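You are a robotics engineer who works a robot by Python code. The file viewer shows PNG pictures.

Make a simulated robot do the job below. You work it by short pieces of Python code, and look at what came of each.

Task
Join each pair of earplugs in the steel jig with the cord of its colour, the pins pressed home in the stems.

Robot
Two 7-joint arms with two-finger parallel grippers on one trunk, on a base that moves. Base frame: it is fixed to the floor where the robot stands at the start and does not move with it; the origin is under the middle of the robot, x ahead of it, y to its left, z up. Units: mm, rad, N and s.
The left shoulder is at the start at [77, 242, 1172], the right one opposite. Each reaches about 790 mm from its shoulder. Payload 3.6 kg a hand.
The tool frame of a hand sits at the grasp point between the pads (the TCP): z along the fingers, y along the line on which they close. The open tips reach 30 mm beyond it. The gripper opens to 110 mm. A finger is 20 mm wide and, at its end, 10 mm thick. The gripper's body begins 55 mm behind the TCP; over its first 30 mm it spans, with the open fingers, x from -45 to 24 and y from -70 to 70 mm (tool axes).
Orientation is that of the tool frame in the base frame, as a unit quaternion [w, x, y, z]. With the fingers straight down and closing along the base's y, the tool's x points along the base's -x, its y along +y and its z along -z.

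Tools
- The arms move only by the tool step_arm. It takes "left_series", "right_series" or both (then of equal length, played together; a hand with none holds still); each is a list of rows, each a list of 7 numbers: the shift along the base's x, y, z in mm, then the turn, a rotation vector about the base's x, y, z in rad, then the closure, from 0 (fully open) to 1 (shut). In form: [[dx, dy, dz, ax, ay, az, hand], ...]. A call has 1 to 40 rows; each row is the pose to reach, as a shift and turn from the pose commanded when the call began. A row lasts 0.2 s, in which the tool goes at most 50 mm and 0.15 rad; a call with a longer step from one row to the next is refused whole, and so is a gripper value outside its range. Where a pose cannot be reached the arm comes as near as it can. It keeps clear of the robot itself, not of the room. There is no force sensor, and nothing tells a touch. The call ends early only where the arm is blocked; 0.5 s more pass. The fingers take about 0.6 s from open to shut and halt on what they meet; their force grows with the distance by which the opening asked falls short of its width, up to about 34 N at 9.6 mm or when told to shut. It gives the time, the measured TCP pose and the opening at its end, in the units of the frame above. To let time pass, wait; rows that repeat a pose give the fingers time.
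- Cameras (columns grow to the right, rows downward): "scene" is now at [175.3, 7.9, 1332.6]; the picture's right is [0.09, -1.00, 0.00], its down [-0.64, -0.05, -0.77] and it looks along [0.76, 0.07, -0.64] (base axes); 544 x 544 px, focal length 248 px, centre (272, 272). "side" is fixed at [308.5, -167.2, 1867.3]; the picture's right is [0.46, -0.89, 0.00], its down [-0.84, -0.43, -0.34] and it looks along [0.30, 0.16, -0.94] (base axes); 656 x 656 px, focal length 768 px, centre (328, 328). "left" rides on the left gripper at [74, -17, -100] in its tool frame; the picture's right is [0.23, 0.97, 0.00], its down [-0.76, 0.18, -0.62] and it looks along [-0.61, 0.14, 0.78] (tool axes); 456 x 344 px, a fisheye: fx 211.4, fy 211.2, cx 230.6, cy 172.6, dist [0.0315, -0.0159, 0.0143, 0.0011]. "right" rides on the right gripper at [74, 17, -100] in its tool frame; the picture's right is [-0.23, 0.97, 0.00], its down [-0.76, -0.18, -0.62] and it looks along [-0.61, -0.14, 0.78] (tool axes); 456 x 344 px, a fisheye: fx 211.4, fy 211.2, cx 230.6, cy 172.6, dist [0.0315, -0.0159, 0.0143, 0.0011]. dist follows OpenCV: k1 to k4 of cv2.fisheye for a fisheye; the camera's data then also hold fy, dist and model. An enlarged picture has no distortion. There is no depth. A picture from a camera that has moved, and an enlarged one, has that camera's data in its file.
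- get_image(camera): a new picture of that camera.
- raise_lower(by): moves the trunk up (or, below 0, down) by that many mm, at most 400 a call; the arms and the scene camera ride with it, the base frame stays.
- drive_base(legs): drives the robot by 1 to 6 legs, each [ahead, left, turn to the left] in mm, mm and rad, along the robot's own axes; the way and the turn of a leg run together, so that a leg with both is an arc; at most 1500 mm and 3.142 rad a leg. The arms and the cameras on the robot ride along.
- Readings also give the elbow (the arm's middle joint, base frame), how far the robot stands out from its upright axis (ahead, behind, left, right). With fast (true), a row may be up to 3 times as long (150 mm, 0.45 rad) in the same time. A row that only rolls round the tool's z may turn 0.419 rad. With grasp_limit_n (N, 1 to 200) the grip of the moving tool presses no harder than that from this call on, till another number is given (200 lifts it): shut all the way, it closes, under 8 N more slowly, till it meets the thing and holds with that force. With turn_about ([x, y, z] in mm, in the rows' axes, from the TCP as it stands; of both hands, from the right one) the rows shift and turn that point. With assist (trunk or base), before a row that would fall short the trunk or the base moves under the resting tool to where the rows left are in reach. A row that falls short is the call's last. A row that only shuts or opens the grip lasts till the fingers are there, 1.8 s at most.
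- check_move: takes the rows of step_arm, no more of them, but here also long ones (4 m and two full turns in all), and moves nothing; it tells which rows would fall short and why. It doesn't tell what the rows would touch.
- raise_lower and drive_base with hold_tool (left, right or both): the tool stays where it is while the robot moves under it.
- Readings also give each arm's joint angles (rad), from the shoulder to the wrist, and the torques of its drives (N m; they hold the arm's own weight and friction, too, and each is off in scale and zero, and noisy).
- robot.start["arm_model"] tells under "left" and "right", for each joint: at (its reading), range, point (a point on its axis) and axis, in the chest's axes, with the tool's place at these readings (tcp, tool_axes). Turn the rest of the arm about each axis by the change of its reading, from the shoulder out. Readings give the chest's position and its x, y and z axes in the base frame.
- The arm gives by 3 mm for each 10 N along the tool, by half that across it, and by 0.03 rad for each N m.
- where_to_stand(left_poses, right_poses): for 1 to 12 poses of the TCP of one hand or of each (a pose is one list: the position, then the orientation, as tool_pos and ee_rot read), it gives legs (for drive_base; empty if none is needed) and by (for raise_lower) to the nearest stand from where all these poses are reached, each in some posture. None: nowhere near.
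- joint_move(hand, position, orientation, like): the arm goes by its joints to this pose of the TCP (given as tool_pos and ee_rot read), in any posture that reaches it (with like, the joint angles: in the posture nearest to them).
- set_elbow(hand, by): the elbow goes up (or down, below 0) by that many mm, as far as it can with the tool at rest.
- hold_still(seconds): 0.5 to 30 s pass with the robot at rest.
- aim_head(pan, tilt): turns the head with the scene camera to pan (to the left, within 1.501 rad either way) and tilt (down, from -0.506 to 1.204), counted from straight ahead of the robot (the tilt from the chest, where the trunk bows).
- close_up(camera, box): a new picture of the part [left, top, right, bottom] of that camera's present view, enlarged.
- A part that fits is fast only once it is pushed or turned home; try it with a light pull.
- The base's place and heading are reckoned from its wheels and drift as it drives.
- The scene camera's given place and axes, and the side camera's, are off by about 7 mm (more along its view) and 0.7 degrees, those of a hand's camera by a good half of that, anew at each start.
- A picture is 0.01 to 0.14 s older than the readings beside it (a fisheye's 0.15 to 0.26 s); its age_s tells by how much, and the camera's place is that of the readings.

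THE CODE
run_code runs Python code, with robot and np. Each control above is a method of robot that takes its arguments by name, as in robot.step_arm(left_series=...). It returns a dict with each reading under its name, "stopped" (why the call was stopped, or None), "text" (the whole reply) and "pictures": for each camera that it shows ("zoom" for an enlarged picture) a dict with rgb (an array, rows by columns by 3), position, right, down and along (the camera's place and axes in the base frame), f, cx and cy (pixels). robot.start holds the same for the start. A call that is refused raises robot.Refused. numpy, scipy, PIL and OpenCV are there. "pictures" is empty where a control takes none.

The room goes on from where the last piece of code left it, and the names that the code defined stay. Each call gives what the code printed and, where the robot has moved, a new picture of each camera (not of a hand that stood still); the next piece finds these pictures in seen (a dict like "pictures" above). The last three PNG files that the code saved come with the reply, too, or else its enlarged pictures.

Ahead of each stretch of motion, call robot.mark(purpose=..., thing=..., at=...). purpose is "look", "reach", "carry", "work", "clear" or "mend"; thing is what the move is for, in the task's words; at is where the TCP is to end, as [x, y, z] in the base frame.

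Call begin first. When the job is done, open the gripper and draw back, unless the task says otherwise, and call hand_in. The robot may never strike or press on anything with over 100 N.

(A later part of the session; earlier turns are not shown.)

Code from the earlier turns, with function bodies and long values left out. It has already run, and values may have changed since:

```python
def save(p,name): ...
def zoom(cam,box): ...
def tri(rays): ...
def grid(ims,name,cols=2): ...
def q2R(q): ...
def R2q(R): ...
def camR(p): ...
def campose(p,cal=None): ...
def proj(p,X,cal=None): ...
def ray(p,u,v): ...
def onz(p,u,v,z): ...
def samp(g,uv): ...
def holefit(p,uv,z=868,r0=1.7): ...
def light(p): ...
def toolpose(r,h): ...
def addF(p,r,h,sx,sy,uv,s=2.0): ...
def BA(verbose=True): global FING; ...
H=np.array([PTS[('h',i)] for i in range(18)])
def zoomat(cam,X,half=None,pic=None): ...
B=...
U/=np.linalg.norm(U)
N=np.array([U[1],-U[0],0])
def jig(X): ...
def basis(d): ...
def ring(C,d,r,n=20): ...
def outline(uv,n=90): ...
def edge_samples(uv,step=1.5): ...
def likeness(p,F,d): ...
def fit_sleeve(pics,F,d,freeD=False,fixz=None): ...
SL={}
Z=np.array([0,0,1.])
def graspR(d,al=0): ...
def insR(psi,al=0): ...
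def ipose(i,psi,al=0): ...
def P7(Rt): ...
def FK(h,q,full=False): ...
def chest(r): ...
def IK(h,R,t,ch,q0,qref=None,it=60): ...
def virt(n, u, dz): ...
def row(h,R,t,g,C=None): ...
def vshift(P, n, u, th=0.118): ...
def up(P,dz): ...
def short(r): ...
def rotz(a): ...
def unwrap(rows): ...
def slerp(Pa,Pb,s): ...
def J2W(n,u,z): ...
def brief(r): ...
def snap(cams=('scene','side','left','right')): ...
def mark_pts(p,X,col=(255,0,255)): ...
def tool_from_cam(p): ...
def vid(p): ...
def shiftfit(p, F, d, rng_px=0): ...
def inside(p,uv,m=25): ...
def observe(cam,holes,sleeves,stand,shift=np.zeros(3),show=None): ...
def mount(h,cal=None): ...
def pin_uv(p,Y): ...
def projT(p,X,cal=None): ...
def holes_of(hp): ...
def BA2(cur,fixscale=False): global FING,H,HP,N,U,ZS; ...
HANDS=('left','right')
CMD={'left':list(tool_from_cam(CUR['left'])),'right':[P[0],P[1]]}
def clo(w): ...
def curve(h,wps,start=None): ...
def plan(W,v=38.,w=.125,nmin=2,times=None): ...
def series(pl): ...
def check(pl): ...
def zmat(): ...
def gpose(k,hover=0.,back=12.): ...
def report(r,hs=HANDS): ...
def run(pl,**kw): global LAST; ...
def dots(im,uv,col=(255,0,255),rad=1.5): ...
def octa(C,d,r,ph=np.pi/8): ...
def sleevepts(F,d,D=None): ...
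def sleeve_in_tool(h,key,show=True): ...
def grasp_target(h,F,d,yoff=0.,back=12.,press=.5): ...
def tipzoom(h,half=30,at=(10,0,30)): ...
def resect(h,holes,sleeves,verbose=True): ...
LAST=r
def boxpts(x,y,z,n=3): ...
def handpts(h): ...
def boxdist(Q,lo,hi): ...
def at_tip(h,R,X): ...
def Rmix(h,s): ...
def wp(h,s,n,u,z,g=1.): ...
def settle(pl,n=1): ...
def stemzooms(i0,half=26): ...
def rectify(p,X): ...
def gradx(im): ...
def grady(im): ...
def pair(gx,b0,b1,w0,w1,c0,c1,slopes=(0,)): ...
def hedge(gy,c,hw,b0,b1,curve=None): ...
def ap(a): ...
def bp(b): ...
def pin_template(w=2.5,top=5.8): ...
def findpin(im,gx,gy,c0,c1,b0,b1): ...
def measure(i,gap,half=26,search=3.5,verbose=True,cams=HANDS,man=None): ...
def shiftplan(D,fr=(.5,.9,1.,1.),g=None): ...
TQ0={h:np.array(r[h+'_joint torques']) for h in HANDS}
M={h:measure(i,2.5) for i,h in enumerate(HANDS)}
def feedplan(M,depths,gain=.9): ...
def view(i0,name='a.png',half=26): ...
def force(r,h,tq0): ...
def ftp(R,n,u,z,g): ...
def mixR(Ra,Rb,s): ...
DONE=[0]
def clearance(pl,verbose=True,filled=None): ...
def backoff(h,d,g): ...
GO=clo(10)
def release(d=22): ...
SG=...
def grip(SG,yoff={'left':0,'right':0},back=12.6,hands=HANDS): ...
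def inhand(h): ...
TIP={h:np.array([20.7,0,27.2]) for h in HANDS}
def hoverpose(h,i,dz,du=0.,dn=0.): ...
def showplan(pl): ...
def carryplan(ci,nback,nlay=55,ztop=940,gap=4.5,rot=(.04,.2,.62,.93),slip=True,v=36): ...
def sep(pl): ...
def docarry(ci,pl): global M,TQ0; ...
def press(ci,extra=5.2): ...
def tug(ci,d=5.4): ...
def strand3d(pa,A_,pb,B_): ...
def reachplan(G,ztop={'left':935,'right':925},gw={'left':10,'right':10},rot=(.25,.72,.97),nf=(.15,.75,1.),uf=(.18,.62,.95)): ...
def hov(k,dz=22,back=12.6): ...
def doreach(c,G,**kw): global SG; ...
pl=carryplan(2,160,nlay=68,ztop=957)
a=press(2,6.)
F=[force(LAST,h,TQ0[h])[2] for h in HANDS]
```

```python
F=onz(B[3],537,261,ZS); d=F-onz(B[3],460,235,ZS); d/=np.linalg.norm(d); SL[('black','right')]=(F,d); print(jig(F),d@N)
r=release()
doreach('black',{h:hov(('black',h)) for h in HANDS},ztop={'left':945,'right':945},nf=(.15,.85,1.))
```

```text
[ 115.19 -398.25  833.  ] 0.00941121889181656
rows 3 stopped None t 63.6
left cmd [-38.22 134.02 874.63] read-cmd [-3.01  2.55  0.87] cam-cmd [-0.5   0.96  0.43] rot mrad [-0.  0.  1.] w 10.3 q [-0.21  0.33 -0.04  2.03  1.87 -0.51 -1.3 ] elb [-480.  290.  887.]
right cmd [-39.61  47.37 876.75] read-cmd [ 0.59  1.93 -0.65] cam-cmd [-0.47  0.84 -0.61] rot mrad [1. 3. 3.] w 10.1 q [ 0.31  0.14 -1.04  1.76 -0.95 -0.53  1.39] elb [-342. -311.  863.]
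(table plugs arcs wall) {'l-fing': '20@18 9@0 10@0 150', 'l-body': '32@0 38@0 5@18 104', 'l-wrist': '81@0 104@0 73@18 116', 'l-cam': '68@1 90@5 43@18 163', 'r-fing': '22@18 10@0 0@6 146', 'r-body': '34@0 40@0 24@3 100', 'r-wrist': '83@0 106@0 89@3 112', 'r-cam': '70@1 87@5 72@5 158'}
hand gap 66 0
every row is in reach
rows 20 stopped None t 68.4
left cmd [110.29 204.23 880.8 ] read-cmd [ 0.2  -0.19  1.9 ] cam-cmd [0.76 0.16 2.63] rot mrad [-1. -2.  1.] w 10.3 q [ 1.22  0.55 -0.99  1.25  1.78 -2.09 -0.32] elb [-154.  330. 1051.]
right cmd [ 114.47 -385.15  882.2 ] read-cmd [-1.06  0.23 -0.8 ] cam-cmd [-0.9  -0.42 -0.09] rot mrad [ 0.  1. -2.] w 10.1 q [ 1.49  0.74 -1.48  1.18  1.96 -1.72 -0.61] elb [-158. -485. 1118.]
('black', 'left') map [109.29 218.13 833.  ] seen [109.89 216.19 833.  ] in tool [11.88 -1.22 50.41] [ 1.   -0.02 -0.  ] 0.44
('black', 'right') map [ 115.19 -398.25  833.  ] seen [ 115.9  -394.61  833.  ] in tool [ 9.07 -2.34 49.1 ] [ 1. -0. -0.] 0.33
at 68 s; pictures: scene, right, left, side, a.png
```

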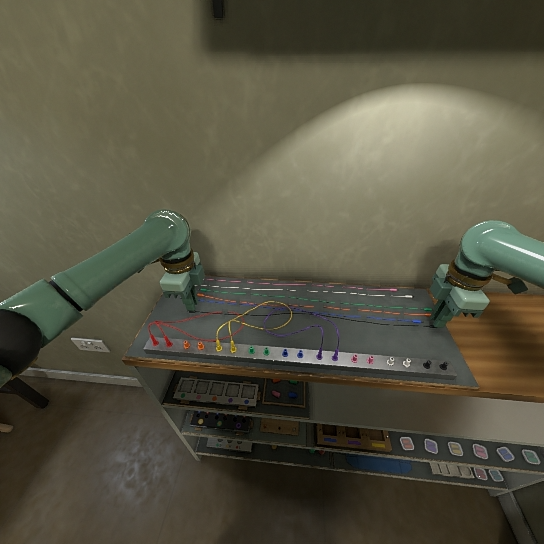

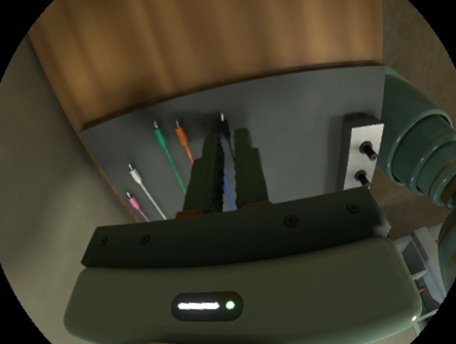

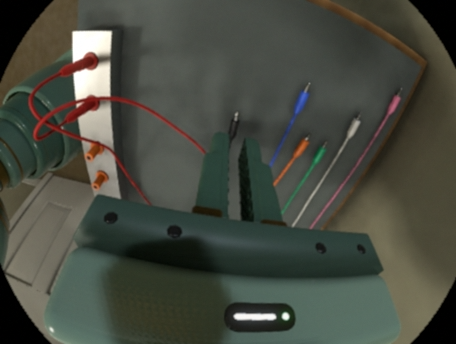

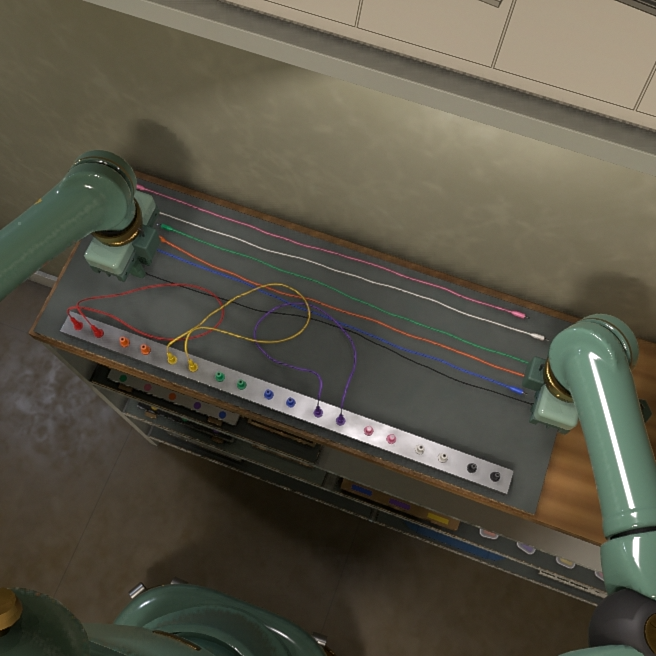

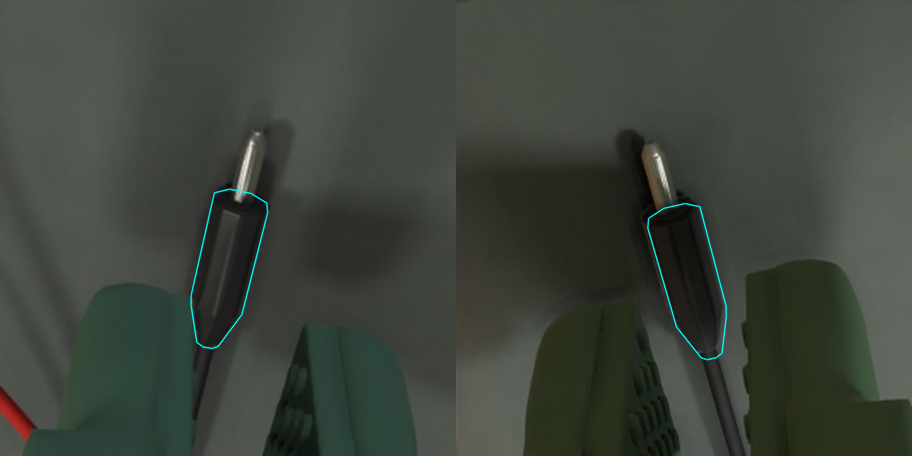

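```python
for h,tp,cd in(('left',(259,131),(207,349)),('right',(195,141),(254,358))):
    F,d=SL[('black',h)]; p=zoomat(h,F-6*d,half=32); T=onz(p,*tp,ZS); d=T-onz(p,*cd,ZS); L=np.linalg.norm(d); d/=L
    SG[h]=(T-8.3*d,d,None); print(jig(SG[h][0]),d@N,L)
r=grip(SG)
grid([inhand(h) for h in HANDS],'a.png',3)
pl=carryplan(8,190,nlay=120,ztop=955); print(len(pl['left'])); clearance(pl); showplan(pl); print(check(pl))
```

```text
[109.99 216.36 833.  ] -0.02640306542847584 27.47661335015155
[ 116.15 -395.54  833.  ] 0.00539050885075396 27.91658846477955
rows 5 stopped None t 70.6
left cmd [109.52 203.64 858.1 ] read-cmd [-0.82  1.42  2.1 ] cam-cmd [-1.99  1.03  2.23] rot mrad [-2. -1. -2.] w 5.0 q [ 1.19  0.53 -0.99  1.22  1.72 -2.03 -0.35] elb [-154.  330. 1041.]
right cmd [ 117.03 -382.53  858.8 ] read-cmd [-1.89 -0.58  1.6 ] cam-cmd [-0.47 -1.23  1.44] rot mrad [-2. -2. -0.] w 5.4 q [ 1.44  0.71 -1.47  1.13  1.92 -1.68 -0.64] elb [-153. -475. 1102.]
28
(table plugs arcs wall) {'l-fing': '1@0 13@26 47@18 71', 'l-body': '32@26 23@26 4@0 25', 'l-wrist': '67@26 83@20 36@18 38', 'l-cam': '32@20 33@19 0@17 86', 'r-fing': '2@0 15@26 194@26 72', 'r-body': '34@26 71@26 193@0 26', 'r-wrist': '69@26 139@0 205@0 38', 'r-cam': '31@20 97@19 267@26 84'}
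hand gap 28 26
[109. 224. 834.] [ 118. -403.  835.] ; [123. 223. 853.] [ 131. -402.  854.] ; [188. 222. 871.] [ 189. -400.  871.] ; [167. 213. 929.] [ 167. -394.  929.] ; [143. 141. 955.] [ 143. -386.  955.] ; [134.  66. 953.] [ 134. -383.  953.] ; [130. -14. 952.] [ 130. -385.  952.] ; [126. -93. 952.] [ 126. -387.  952.] ; [ 115. -163.  951.] [ 115. -385.  951.] ; [  77. -232.  937.] [  77. -382.  937.] ; [  32. -288.  915.] [  32. -379.  915.] ; [   5. -319.  888.] [   4. -365.  889.] ; [   1. -325.  870.] [  -1. -357.  872.] ; [   1. -326.  866.] [  -1. -356.  868.] ; 
every row is in reach
at 71 s; pictures: scene, right, left, side, a.png
```

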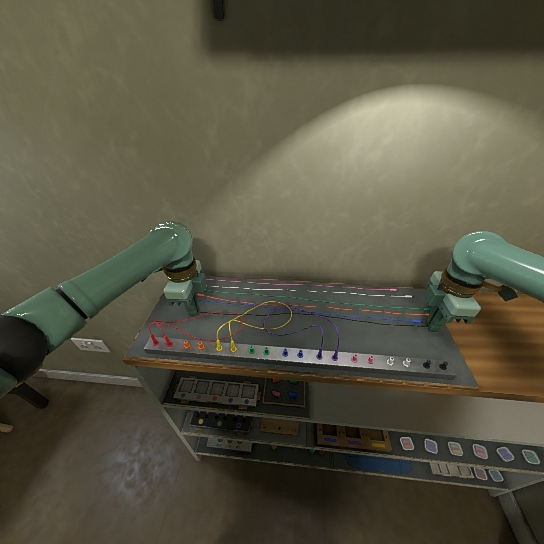

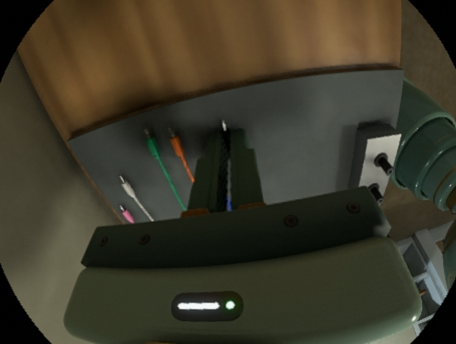

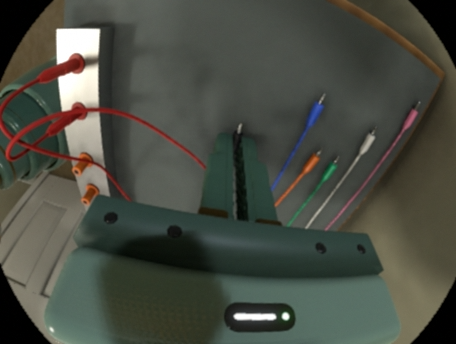

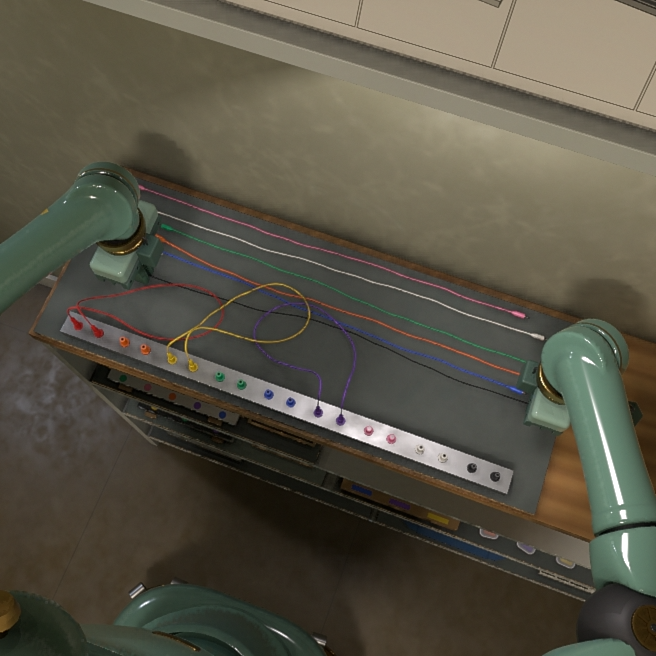

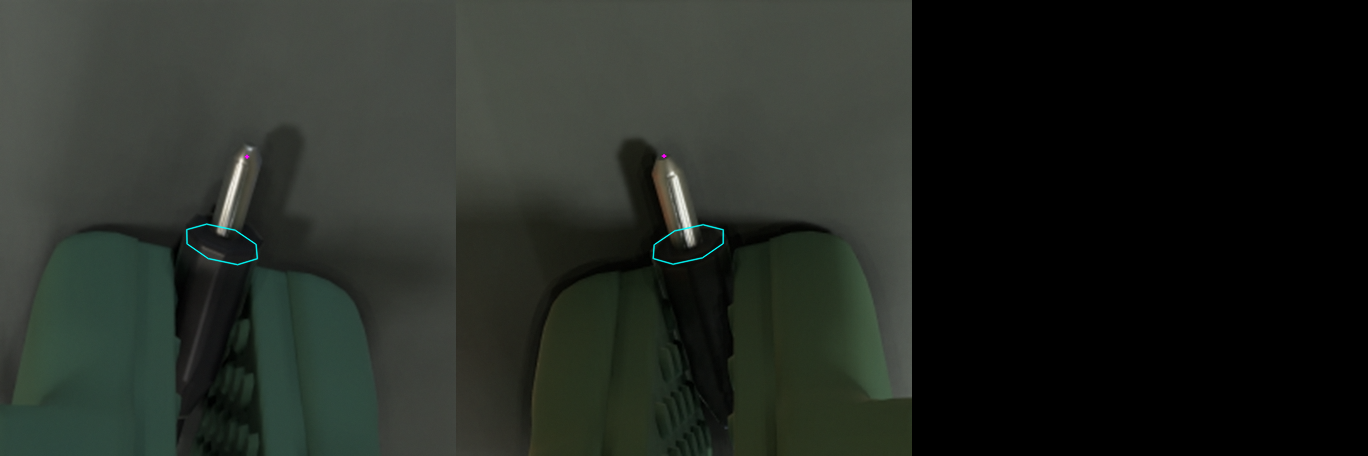

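```python
def tipj(h): return jig(CMD[h][1]+CMD[h][0]@TIP[h])
W={}
for h in HANDS:
    s=1 if h=='left' else -1; n0,u0,z0=tipj(h)
    W[h]=[wp(h,0,n0+8,u0-s*1.,z0+16),wp(h,0,178,u0-s*2,862),wp(h,0,194,u0-s*3,925)]
pl=plan(W,v=30,times=[1.5,2.5,2]); clearance(pl); sep(pl); t=check(pl); print(t)
robot.mark(purpose='carry',thing='black cord out from under the loops and to the black earplugs',at=[float(a) for a in hoverpose('left',16,4.5)[1]])
if t.startswith('every'): r=run(pl)
grid([zoom('side',[60,170,480,460])['rgb'],zoom('scene',[160,240,380,400])['rgb']],'a.png')
```

```text
(table plugs arcs wall) {'l-fing': '1@0 87@0 50@0 66', 'l-body': '86@0 68@0 4@0 19', 'l-wrist': '156@0 135@0 55@0 32', 'l-cam': '119@0 106@0 29@0 81', 'r-fing': '2@0 95@0 231@0 67', 'r-body': '87@0 73@0 193@0 20', 'r-wrist': '157@0 140@0 205@0 33', 'r-cam': '120@0 138@0 298@0 79'}
hand gap 484 7
slack [0.5 1.7 2.6 3.3 4.1 4.9 5.7 6. ]
every row is in reach
rows 8 stopped None t 73.3
left cmd [194.52 200.64 952.2 ] read-cmd [-2.26  1.74  1.6 ] cam-cmd [-2.61  0.84  0.4 ] rot mrad [-2.  1. -1.] w 5.0 q [ 1.53  0.22 -0.93  0.52  1.65 -2.07 -0.65] elb [ -96.  237. 1130.]
right cmd [ 193.84 -379.53  952.2 ] read-cmd [-0.39  1.21 -1.5 ] cam-cmd [-0.8  -0.21 -0.98] rot mrad [2. 2. 0.] w 5.4 q [ 1.64  0.33 -1.36  0.38  1.98 -1.89 -0.92] elb [ -97. -363. 1150.]
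at 73 s; pictures: scene, right, left, side, a.png
```

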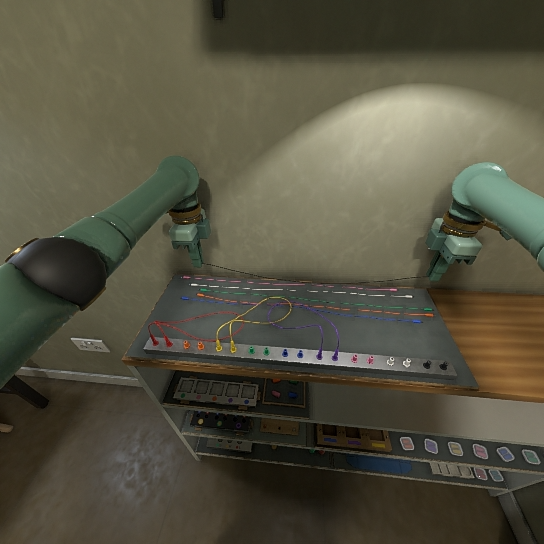

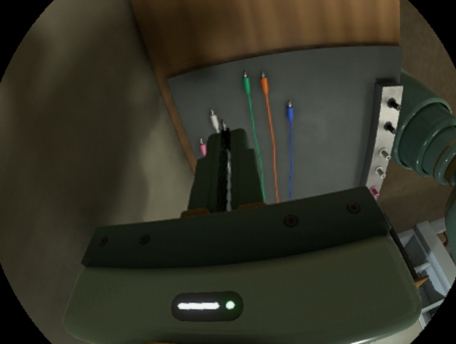

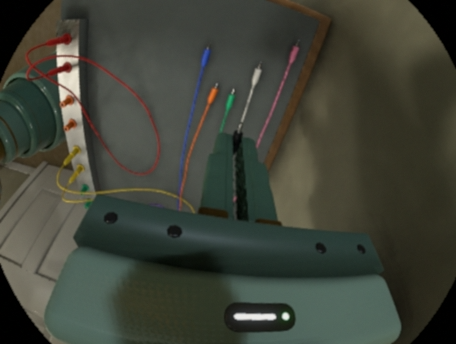

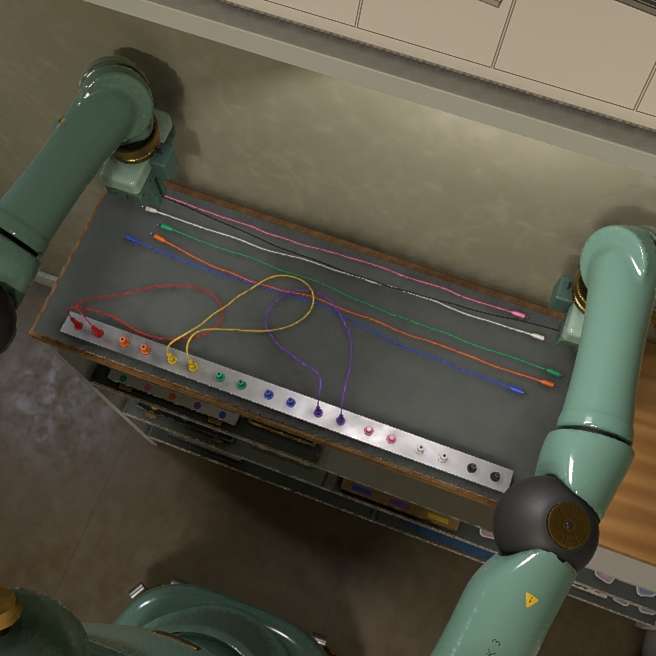

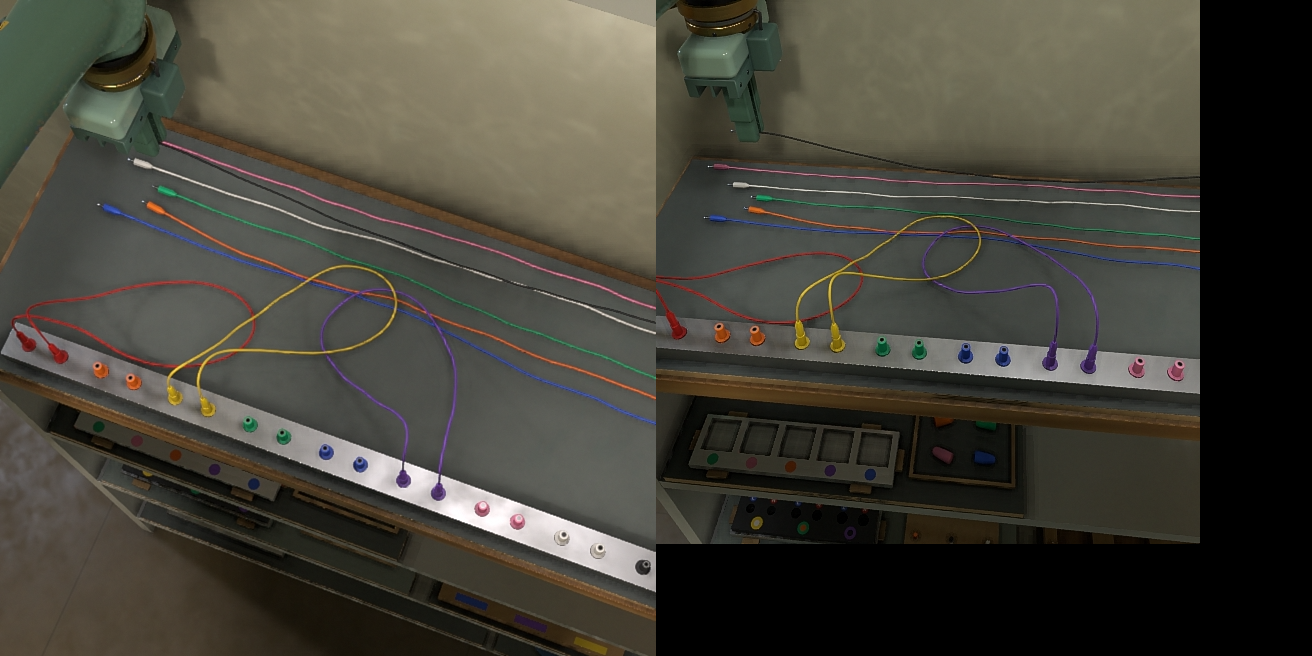

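```python
def ending(h,i,gap=4.5):
    s=1 if h=='left' else -1
    return [wp(h,.93,20,jig(H[i])[1]+s*22,908),(*hoverpose(h,i,17,s*2),1.),(*hoverpose(h,i,gap),1.)]
W={'left':[wp('left',.1,125,160,990),wp('left',.35,85,-40,1015),wp('left',.68,60,-220,975)]+ending('left',16),
   'right':[wp('right',.08,125,-398,975),wp('right',.3,80,-398,985),wp('right',.65,55,-390,950)]+ending('right',17)}
pl=settle(plan(W,v=38,w=.125,times=[1,1,1,1,2,2.5])); docarry(8,pl)
```

```text
(table plugs arcs wall) {'l-fing': '46@22 13@22 71@11 75', 'l-body': '32@22 23@22 30@16 29', 'l-wrist': '67@22 86@17 58@15 43', 'l-cam': '36@17 53@15 29@13 91', 'r-fing': '48@22 15@22 194@22 76', 'r-body': '34@22 71@22 228@22 30', 'r-wrist': '69@22 140@22 268@0 43', 'r-cam': '36@17 104@22 267@22 89'}
hand gap 28 22
slack [  5.3  22.3  44.8  71.  103.7 141.9 182.6 223.  260.5 297.3 334.1]
every row is in reach
rows 24 stopped None t 79.7
left cmd [ -21.14 -310.02  886.98] read-cmd [-2.86  1.85  1.02] cam-cmd [-2.58  1.53  0.96] rot mrad [ 4.  1. -4.] w 5.0 q [ 0.71 -0.26 -1.43  1.2  -0.86 -0.89  1.85] elb [-245.   82.  923.]
right cmd [ -22.74 -371.83  888.38] read-cmd [-0.98 -0.93 -0.38] cam-cmd [ 0.   -1.58  0.84] rot mrad [ 2.  1. -0.] w 5.4 q [-0.11  0.28  0.41  1.86  2.11 -1.07 -1.12] elb [-451. -390.  879.]
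  16 left stem c 0.56 w 7.41 top 0.09 | pin c 0.69 tip 3.93 slope 0.00 score 2.32
  16 right stem c 1.00 w 7.33 top 0.83 | pin c -1.99 tip 3.33 slope 0.04 score 2.57
hole 16 pin minus hole: N -3.06 U 1.38 z 2.43 [2.7  2.16] lean N 0.04 U -0.02
  17 left stem c 0.44 w 7.41 top 0.01 | pin c 1.96 tip 4.98 slope 0.00 score 2.26
  17 right stem c 0.72 w 7.65 top 0.60 | pin c 0.71 tip 5.97 slope 0.00 score 2.80
hole 17 pin minus hole: N -1.49 U -0.77 z 4.91 [4.9  4.92] lean N -0.00 U -0.00
at 80 s; pictures: scene, right, left, side, a.png, b.png
```

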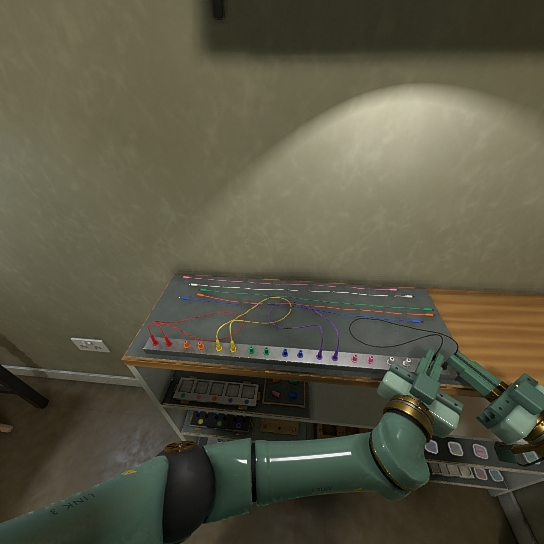

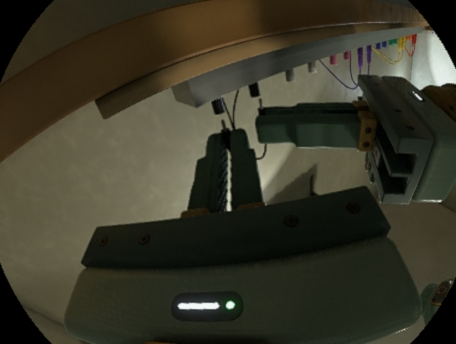

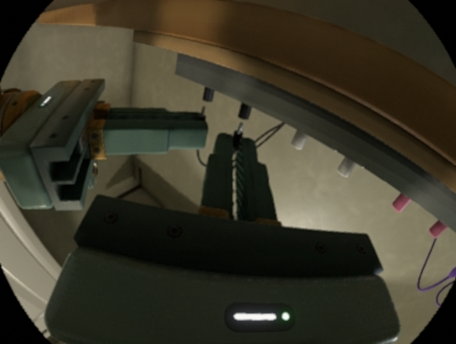

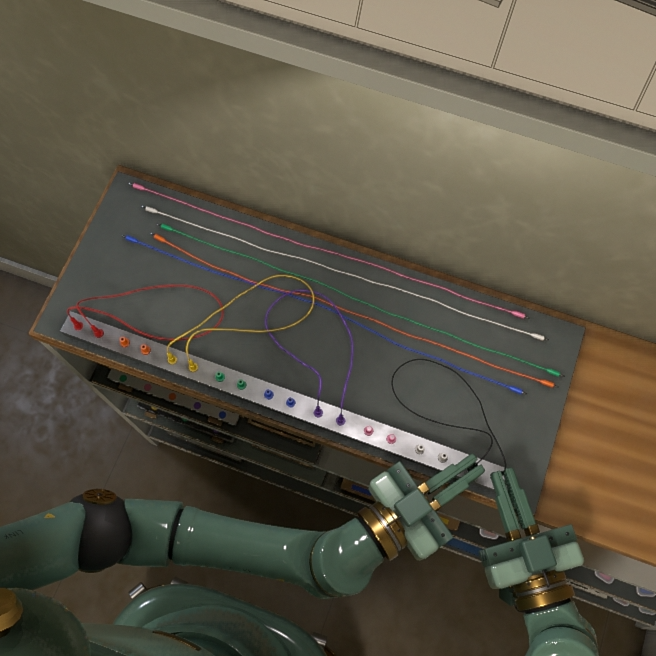

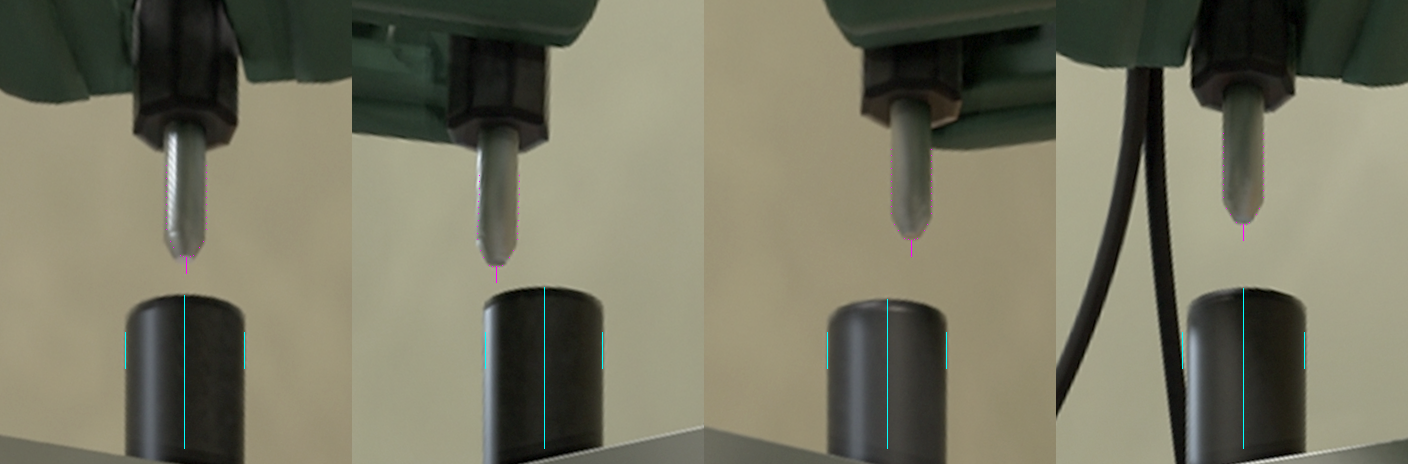

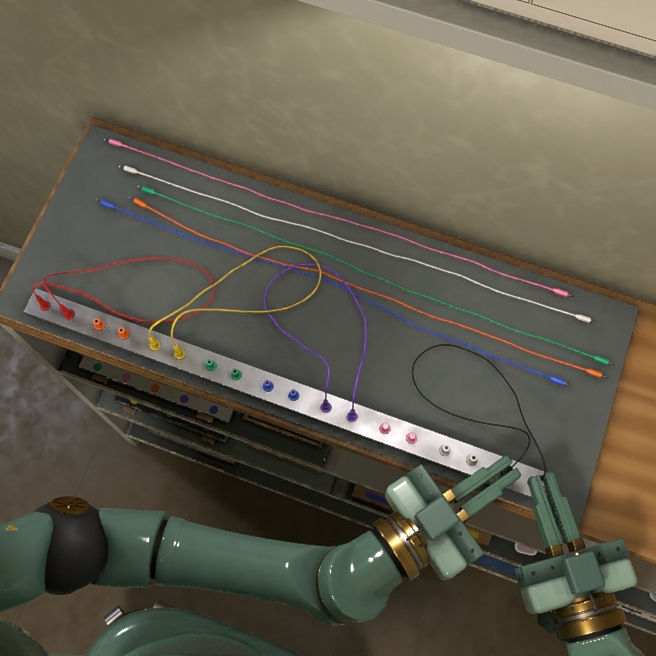

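```python
def recentre(ci,gap=2.6):
    global M,TQ0
    r=run(shiftplan({h:Z*gap-M[h][0] for h in HANDS},(.6,.95,1,1))); TQ0={h:np.array(r[h+'_joint torques']) for h in HANDS}
    M={h:measure(2*ci+k,gap,search=2.) for k,h in enumerate(HANDS)}
    grid(M['left'][2]+M['right'][2],'a.png',4)
recentre(8)
```

```text
rows 4 stopped None t 80.6
left cmd [ -18.08 -311.4   887.15] read-cmd [-3.61  1.45  1.25] cam-cmd [-2.76  1.86  1.02] rot mrad [ 3. -1. -3.] w 5.0 q [ 0.72 -0.26 -1.43  1.18 -0.86 -0.89  1.86] elb [-243.   81.  925.]
right cmd [ -21.25 -371.06  886.07] read-cmd [-0.51 -0.52  0.93] cam-cmd [-0.99 -0.25  0.29] rot mrad [-1.  1. -1.] w 5.4 q [-0.1   0.27  0.4   1.85  2.11 -1.07 -1.13] elb [-450. -392.  878.]
  16 left stem c 0.44 w 7.45 top -0.32 | pin c 0.15 tip 2.46 slope 0.00 score 2.16
  16 right stem c -0.96 w 7.37 top -0.25 | pin c -0.72 tip 2.58 slope 0.00 score 2.52
hole 16 pin minus hole: N 0.49 U 0.08 z 3.16 [3.15 3.17] lean N 0.00 U -0.00
  17 left stem c 0.40 w 7.41 top -0.40 | pin c 0.59 tip 2.16 slope 0.00 score 2.15
  17 right stem c -1.10 w 7.49 top -0.23 | pin c -0.91 tip 2.52 slope 0.00 score 2.70
hole 17 pin minus hole: N -0.02 U -0.22 z 2.84 [2.78 2.9 ] lean N -0.00 U -0.00
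at 81 s; pictures: scene, right, left, side, a.png
```

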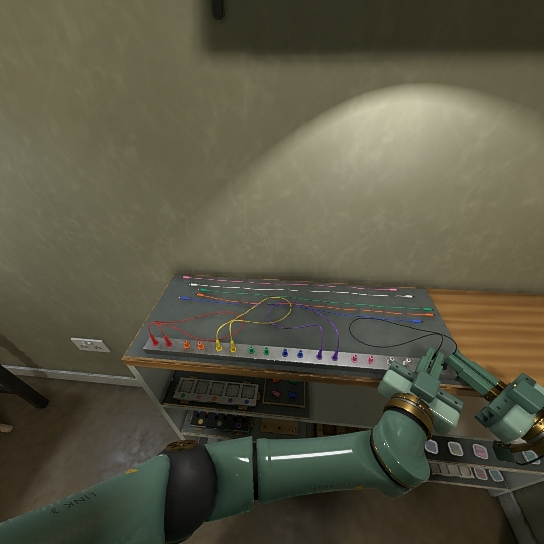

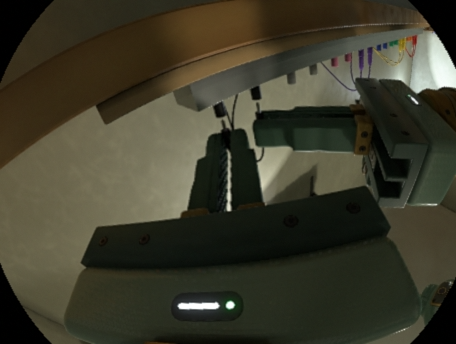

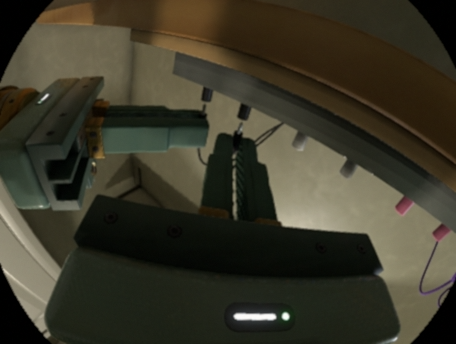

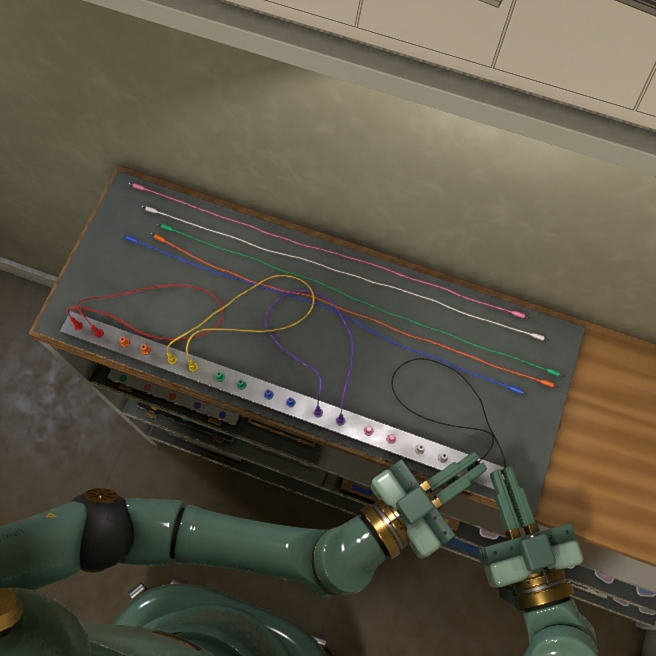

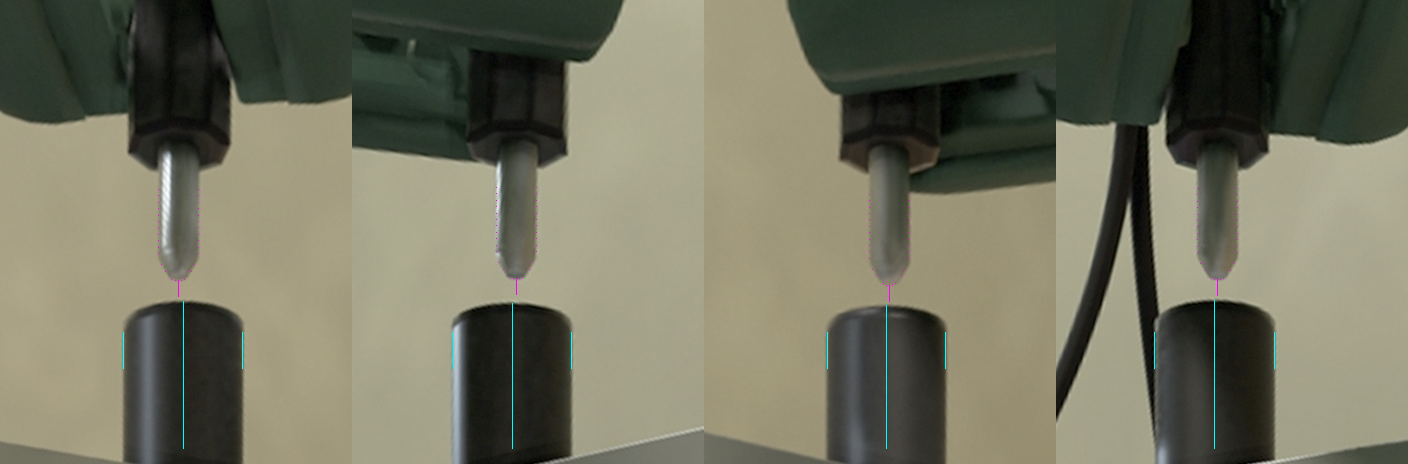

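```python
def finish(ci):
    a=press(ci,6.)
    F=[force(LAST,h,TQ0[h])[2] for h in HANDS]
    if max(F)<16:
        b=tug(ci,6.); grid([x[150:] for x in a+b],'a.png',4); DONE.append(ci)
finish(8)
```

```text
rows 9 stopped None t 82.5
left cmd [ -18.57 -311.48  869.89] read-cmd [-2.69  1.78  6.11] cam-cmd [-2.94  1.4   6.09] rot mrad [ -5. -14.  -4.] w 5.0 q [ 0.74 -0.27 -1.49  1.12 -0.89 -0.92  1.98] elb [-241.   78.  930.]
right cmd [ -21.23 -370.84  869.12] read-cmd [-0.4  -0.45  4.78] cam-cmd [ 0.54 -0.68  3.71] rot mrad [  9. -13.  -5.] w 5.4 q [-0.09  0.25  0.4   1.8   2.15 -1.09 -1.19] elb [-450. -382.  874.]
force on hand {'left': array([ 2.6, -0.8,  8.1]), 'right': array([ 0.1, -1.4, 12.9])}
rows 3 stopped None t 83.8
left cmd [ -18.57 -311.48  875.89] read-cmd [-1.73  2.17  0.31] cam-cmd [-2.16  2.43  1.48] rot mrad [ 3.  0. -3.] w 5.0 q [ 0.74 -0.27 -1.48  1.14 -0.85 -0.92  1.94] elb [-237.   78.  929.]
right cmd [ -21.23 -370.84  875.12] read-cmd [ 0.58  0.13 -0.72] cam-cmd [-1.15  0.14 -0.45] rot mrad [-1. -0. -4.] w 5.4 q [-0.1   0.26  0.4   1.82  2.13 -1.08 -1.17] elb [-449. -385.  876.]
force on hand [array([-4.7,  3.7, -0.4]), array([-0.6, -2.8,  1.5])]
at 84 s; pictures: scene, right, left, side, a.png
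```

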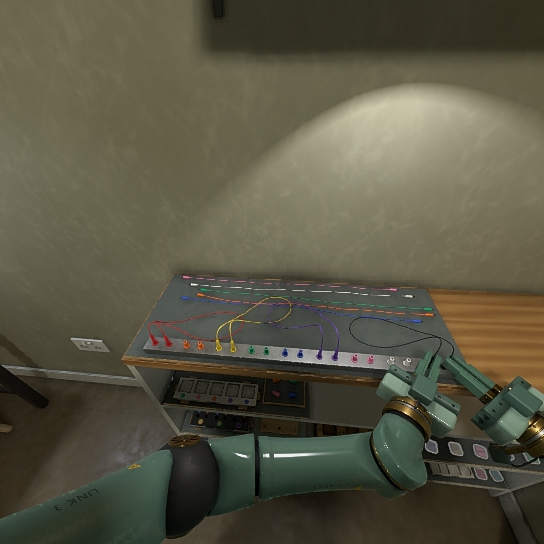

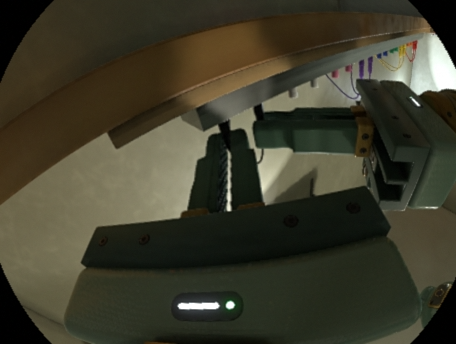

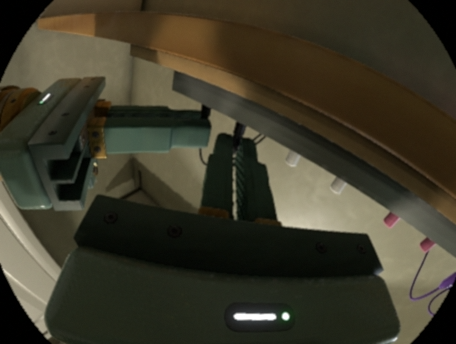

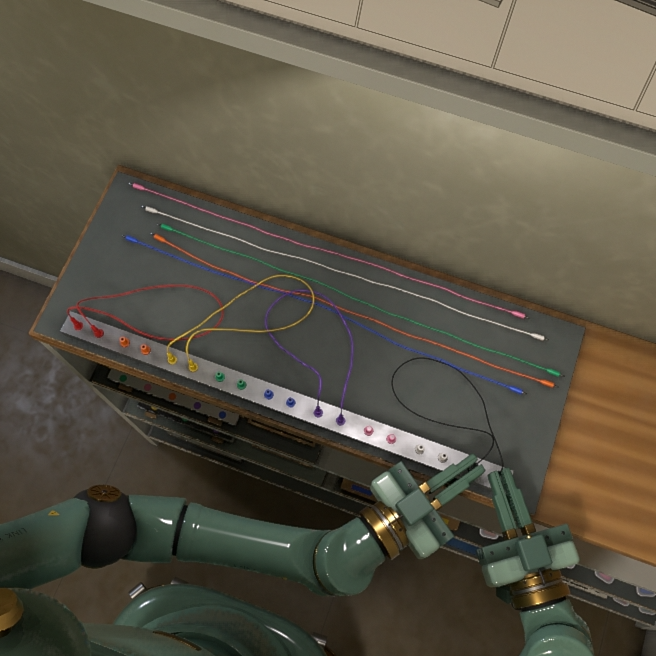

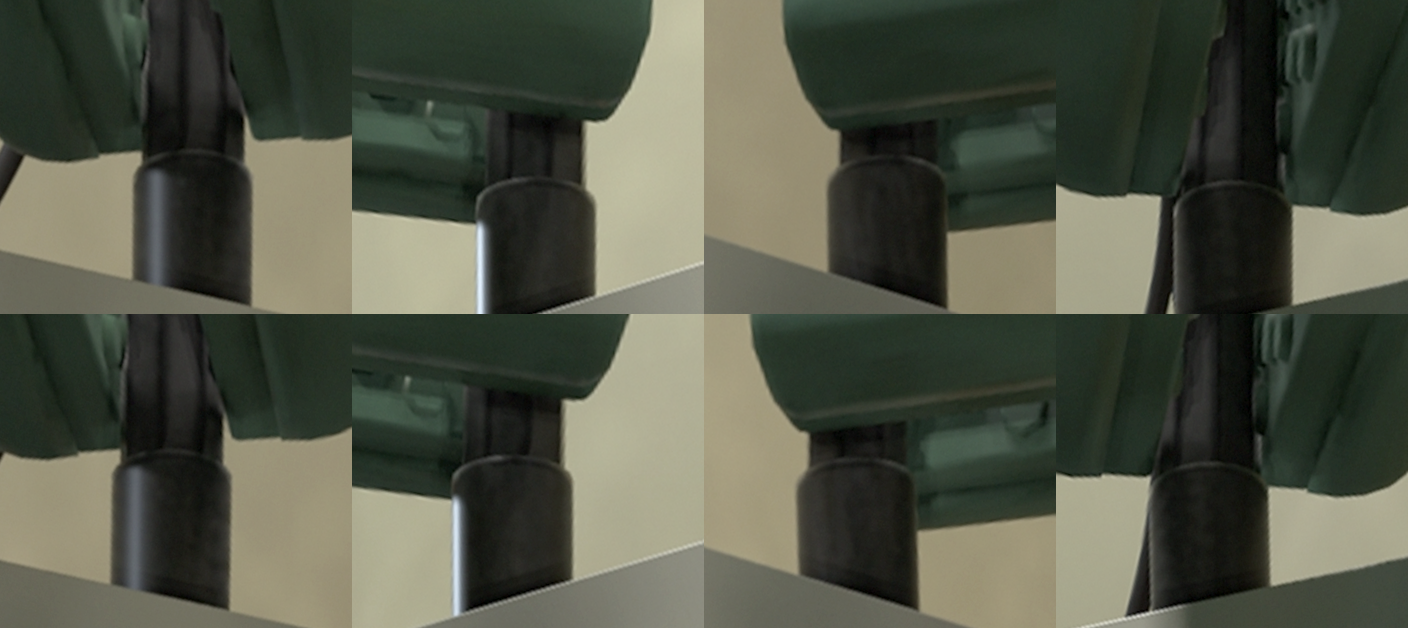

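```python
r=release()
G={h:hov(('blue',h)) for h in HANDS}
Rl,Rr=CMD['left'][0],CMD['right'][0]; gl,gr=G['left'][0],G['right'][0]
W={'left':[ftp(mixR(Rl,gl,.2),-35,-225,935,GO),ftp(mixR(Rl,gl,.6),20,-20,965,GO),ftp(mixR(Rl,gl,.95),92,185,945,GO),ftp(gl,106,235,905,GO)],
   'right':[ftp(mixR(Rr,gr,.2),-22,-395,895,GO),ftp(mixR(Rr,gr,.6),15,-410,910,GO),ftp(mixR(Rr,gr,.95),68,-398,912,GO),ftp(gr,82,-390,905,GO)]}
pl=plan(W,v=38,w=.125,times=[1,1,1,1.5]); clearance(pl); t=check(pl); print(t)
robot.mark(purpose='reach',thing='blue cord, both ends',at=[float(a) for a in gpose(('blue','left'))[1]])
if t.startswith('every'):
    r=run(pl); b0=np.array(r['robot x, y, heading'])
    r=robot.drive_base(legs=[[47.,0.,0.]]); brief(r); LAST=r; snap()
    b1=np.array(r['robot x, y, heading'])
    for h in HANDS:
        Rz=rotz(b1[2]-b0[2]); CMD[h]=[Rz@CMD[h][0],Rz@(CMD[h][1]-[b0[0],b0[1],0])+[b1[0],b1[1],0]]
    report(r)
```

```text
rows 3 stopped None t 85.3
left cmd [ -36.48 -298.7   875.89] read-cmd [-1.7   1.68  0.41] cam-cmd [-0.92  1.5   0.01] rot mrad [-0.  1.  2.] w 10.0 q [ 0.72 -0.21 -1.5   1.25 -0.82 -0.97  1.91] elb [-240.   96.  919.]
right cmd [ -39.14 -383.62  875.12] read-cmd [-0.13 -0.48 -0.62] cam-cmd [ 1.58 -2.08 -1.37] rot mrad [-1.  1. -4.] w 10.0 q [-0.15  0.27  0.44  1.83  2.19 -1.11 -1.18] elb [-467. -390.  881.]
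(table plugs arcs wall) {'l-fing': '43@0 10@0 15@0 154', 'l-body': '34@0 41@0 51@3 107', 'l-wrist': '84@0 107@0 111@1 121', 'l-cam': '71@0 103@0 73@8 163', 'r-fing': '37@0 10@0 13@0 178', 'r-body': '28@0 94@0 55@17 132', 'r-wrist': '81@0 165@0 125@17 145', 'r-cam': '71@0 129@0 122@17 194'}
hand gap 66 0
every row is in reach
rows 18 stopped None t 89.5
left cmd [106. 235. 935.] read-cmd [-0.08  1.81  1.2 ] cam-cmd [-0.01  0.52  0.34] rot mrad [-1.  1. -1.] w 10.0 q [ 1.57  0.71 -1.46  1.31  2.05 -1.89 -0.43] elb [-151.  372. 1138.]
right cmd [  82. -390.  935.] read-cmd [ 1.18 -1.   -0.9 ] cam-cmd [ 0.93 -0.64 -0.58] rot mrad [-1.  1. -4.] w 10.0 q [ 1.19  0.75 -0.83  1.42  1.97 -2.31 -0.21] elb [-181. -492. 1063.]
stopped None; time 90.9; left_tool_pos [630.9, 312.5, 935.8]; left_ee_rot [-0.001, 0.684, 0.73, 0.0]; left_width 10.0; right_tool_pos [682.7, -311.1, 934.5]; right_ee_rot [0.0, 0.732, -0.682, 0.001]; right_width 10.0; left_joint angles [1.573, 0.71, -1.456, 1.311, 2.054, -1.885, -0.431]; right_joint angles [1.185, 0.754, -0.827, 1.415, 1.969, -2.313, -0.216]; left_elbow [359.9, 418.0, 1138.1]; right_elbow [433.8, -443.2, 1063.0]; robot x, y, heading [89.7, -42.7, 0.12]; chest position [144.5, -35.5, 1174.7]; 
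left cmd [155.77 230.46 935.  ] read-cmd [-4.64  5.41  0.8 ] cam-cmd [-3.03  4.9   1.98] rot mrad [ 1. -1.  2.] w 10.0 q [ 1.57  0.71 -1.46  1.31  2.05 -1.89 -0.43] elb [-106.  373. 1138.]
right cmd [ 129.89 -394.47  935.  ] read-cmd [-0.91  4.98 -0.5 ] cam-cmd [-0.28  4.94 -0.52] rot mrad [ 1.  1. -1.] w 10.0 q [ 1.19  0.75 -0.83  1.42  1.97 -2.31 -0.22] elb [-134. -491. 1063.]
at 91 s; pictures: scene, right, left, side
```

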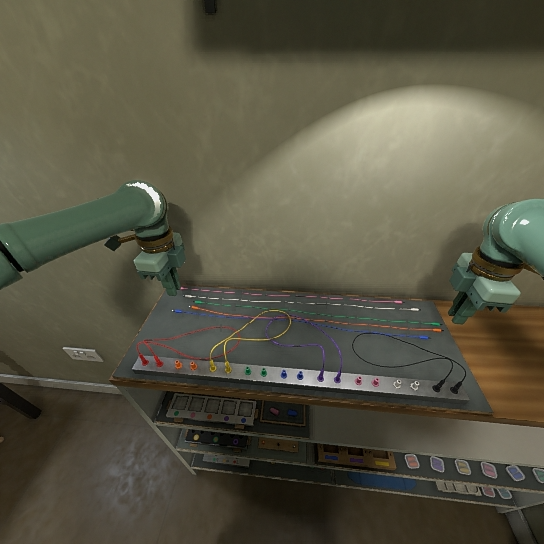

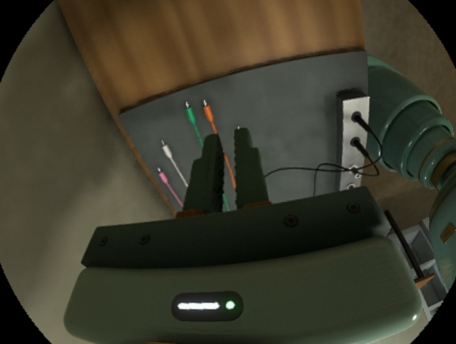

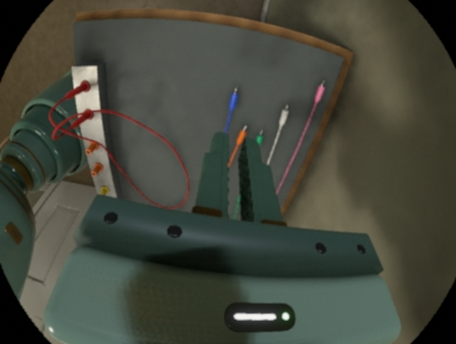

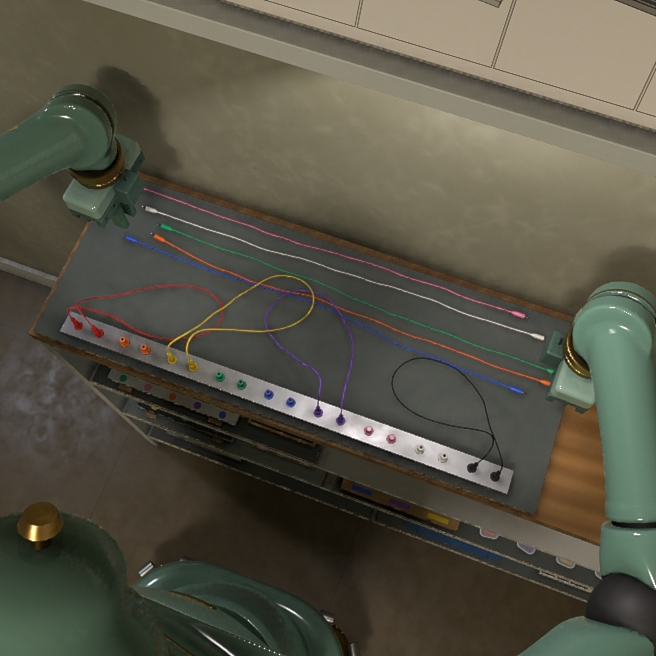

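```python
mid=(CMD['left'][1]+CMD['right'][1])/2
for h in HANDS: CMD[h]=[rotz(.0025)@CMD[h][0],rotz(.0025)@(CMD[h][1]-mid)+mid+U*4.9-N*2.7]
REM=['orange','green','blue','pink','white']
observe('scene',[2,3,6,7,8,9,12,13,14,15],[(c,h) for c in REM for h in HANDS],2)
observe('left',[2,3],[(c,'left') for c in('blue','pink','white')],2)
observe('right',[],[(c,'right') for c in('orange','green','pink','white')],2)
import io,contextlib
with contextlib.redirect_stdout(io.StringIO()) as so: BA2(2,True)
L=so.getvalue().split('\n'); print('\n'.join(L[:5]+[l for l in L if ') 2 ' in l]))
report(LAST)
for c in REM: print(c,[jig(SL[(c,h)][0]) for h in HANDS])
```

```text
h 2 [-3.1   2.65] 1.83 85 True | h 3 [-2.98  2.63] 1.82 86 True | h 6 [-2.09  2.74] 1.82 77 True | h 7 [-2.    2.76] 1.82 71 True | h 8 [-1.72  2.84] 1.84 78 True | h 9 [-1.39  2.9 ] 1.87 74 True | h 12 [-0.62  3.12] 1.87 84 True | h 13 [-0.36  3.1 ] 1.84 88 True | h 14 [-0.07  3.17] 1.88 94 True | h 15 [0.19 3.16] 1.87 94 True | orange [-0.7   0.83] 0.57 True | orange [-0.    0.81] 0.59 True | green [-0.87  0.72] 0.57 True | green [0.18 0.81] 0.63 True | blue [-0.86  0.72] 0.6 True | blue [-0.58  0.77] 0.67 True | pink [-1.77  3.11] 0.21 False | pink [0.33 0.85] 0.45 True | white [-1.11  0.36] 0.68 True | white [0.02 0.44] 0.67 True | 
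h 2 [6.03 6.38] 0.6 21 False | h 3 [6.08 5.  ] 0.59 14 False | blue [-2.35  1.  ] 0.79 True | pink [-1.53  0.67] 0.81 True | white [-2.09  0.99] 0.8 True | 
orange [1.11 1.03] 0.82 True | green [1.02 0.94] 0.76 True | pink [0.89 1.23] 0.76 True | white [1.95 2.75] 0.6 True | 
scene [-2.83  3.53 14.75] [ 0.05 -0.7   0.06] sd [0.37 0.44 0.32]
side [1.89 1.15 2.75] [-0.04  0.19  0.33] sd [0.76 1.1  0.46]
left [-2.55 -3.41 -3.61] [ 0.1   0.01 -0.14] sd [0.21 0.33 0.36]
right [ 0.77 -0.52 -4.49] [-0.03  0.01  0.2 ] sd [0.18 0.26 0.36]
fing [ 9.76  0.86 29.97] [0.06 0.07 0.3 ] HP [477.1498, 310.2106, 863.2525, 0.1194, 31.9996, 40.0042] [0.5  0.44 0.4  0.1  0.01 0.01] zs 833.3074373783913 0.41870916530261165 drift {0: array([ 0.67, -0.86, -2.34]), 1: array([ 1.5 , -0.03, -1.03])}
('scene', np.float64(259.1), np.float64(-13.8), np.float64(1333.1)) 2 19 rms 0.52 [ 0.22  0.2  -0.07 -0.12 -0.31 -0.66]
('left', np.float64(610.5), np.float64(384.4), np.float64(1037.1)) 2 3 rms 0.67 [ 0.39 -1.23  0.27  1.33  0.3   0.1 ]
('right', np.float64(671.7), np.float64(-385.8), np.float64(1034.5)) 2 4 rms 2.9 [ 0.01 -0.57  0.14  1.47  0.03  0.8 ]
left cmd [154.08 234.67 935.  ] read-cmd [-1.16  0.48  0.8 ] cam-cmd [ 0.45 -0.03  1.98] rot mrad [ 1. -1. -1.] w 10.0 q [ 1.57  0.71 -1.46  1.31  2.05 -1.89 -0.43] elb [-104.  372. 1138.]
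right cmd [ 129.1  -390.29  935.  ] read-cmd [ 1.01  0.11 -0.5 ] cam-cmd [ 1.64  0.07 -0.52] rot mrad [ 1.  1. -4.] w 10.0 q [ 1.19  0.75 -0.83  1.42  1.97 -2.31 -0.22] elb [-133. -492. 1063.]
orange [array([171.06, 214.91, 833.31]), array([ 152.63, -399.81,  833.31])]
green [array([189.89, 212.09, 833.31]), array([ 170.88, -403.57,  833.31])]
blue [array([154.11, 253.43, 833.31]), array([ 128.16, -361.87,  833.31])]
pink [array([237.99, 281.12, 833.31]), array([ 237.92, -334.83,  833.31])]
white [array([208.74, 246.47, 833.31]), array([ 214.88, -369.39,  833.31])]
at 91 s; pictures: 728_zoom.png, 729_zoom.png, 730_zoom.png
```

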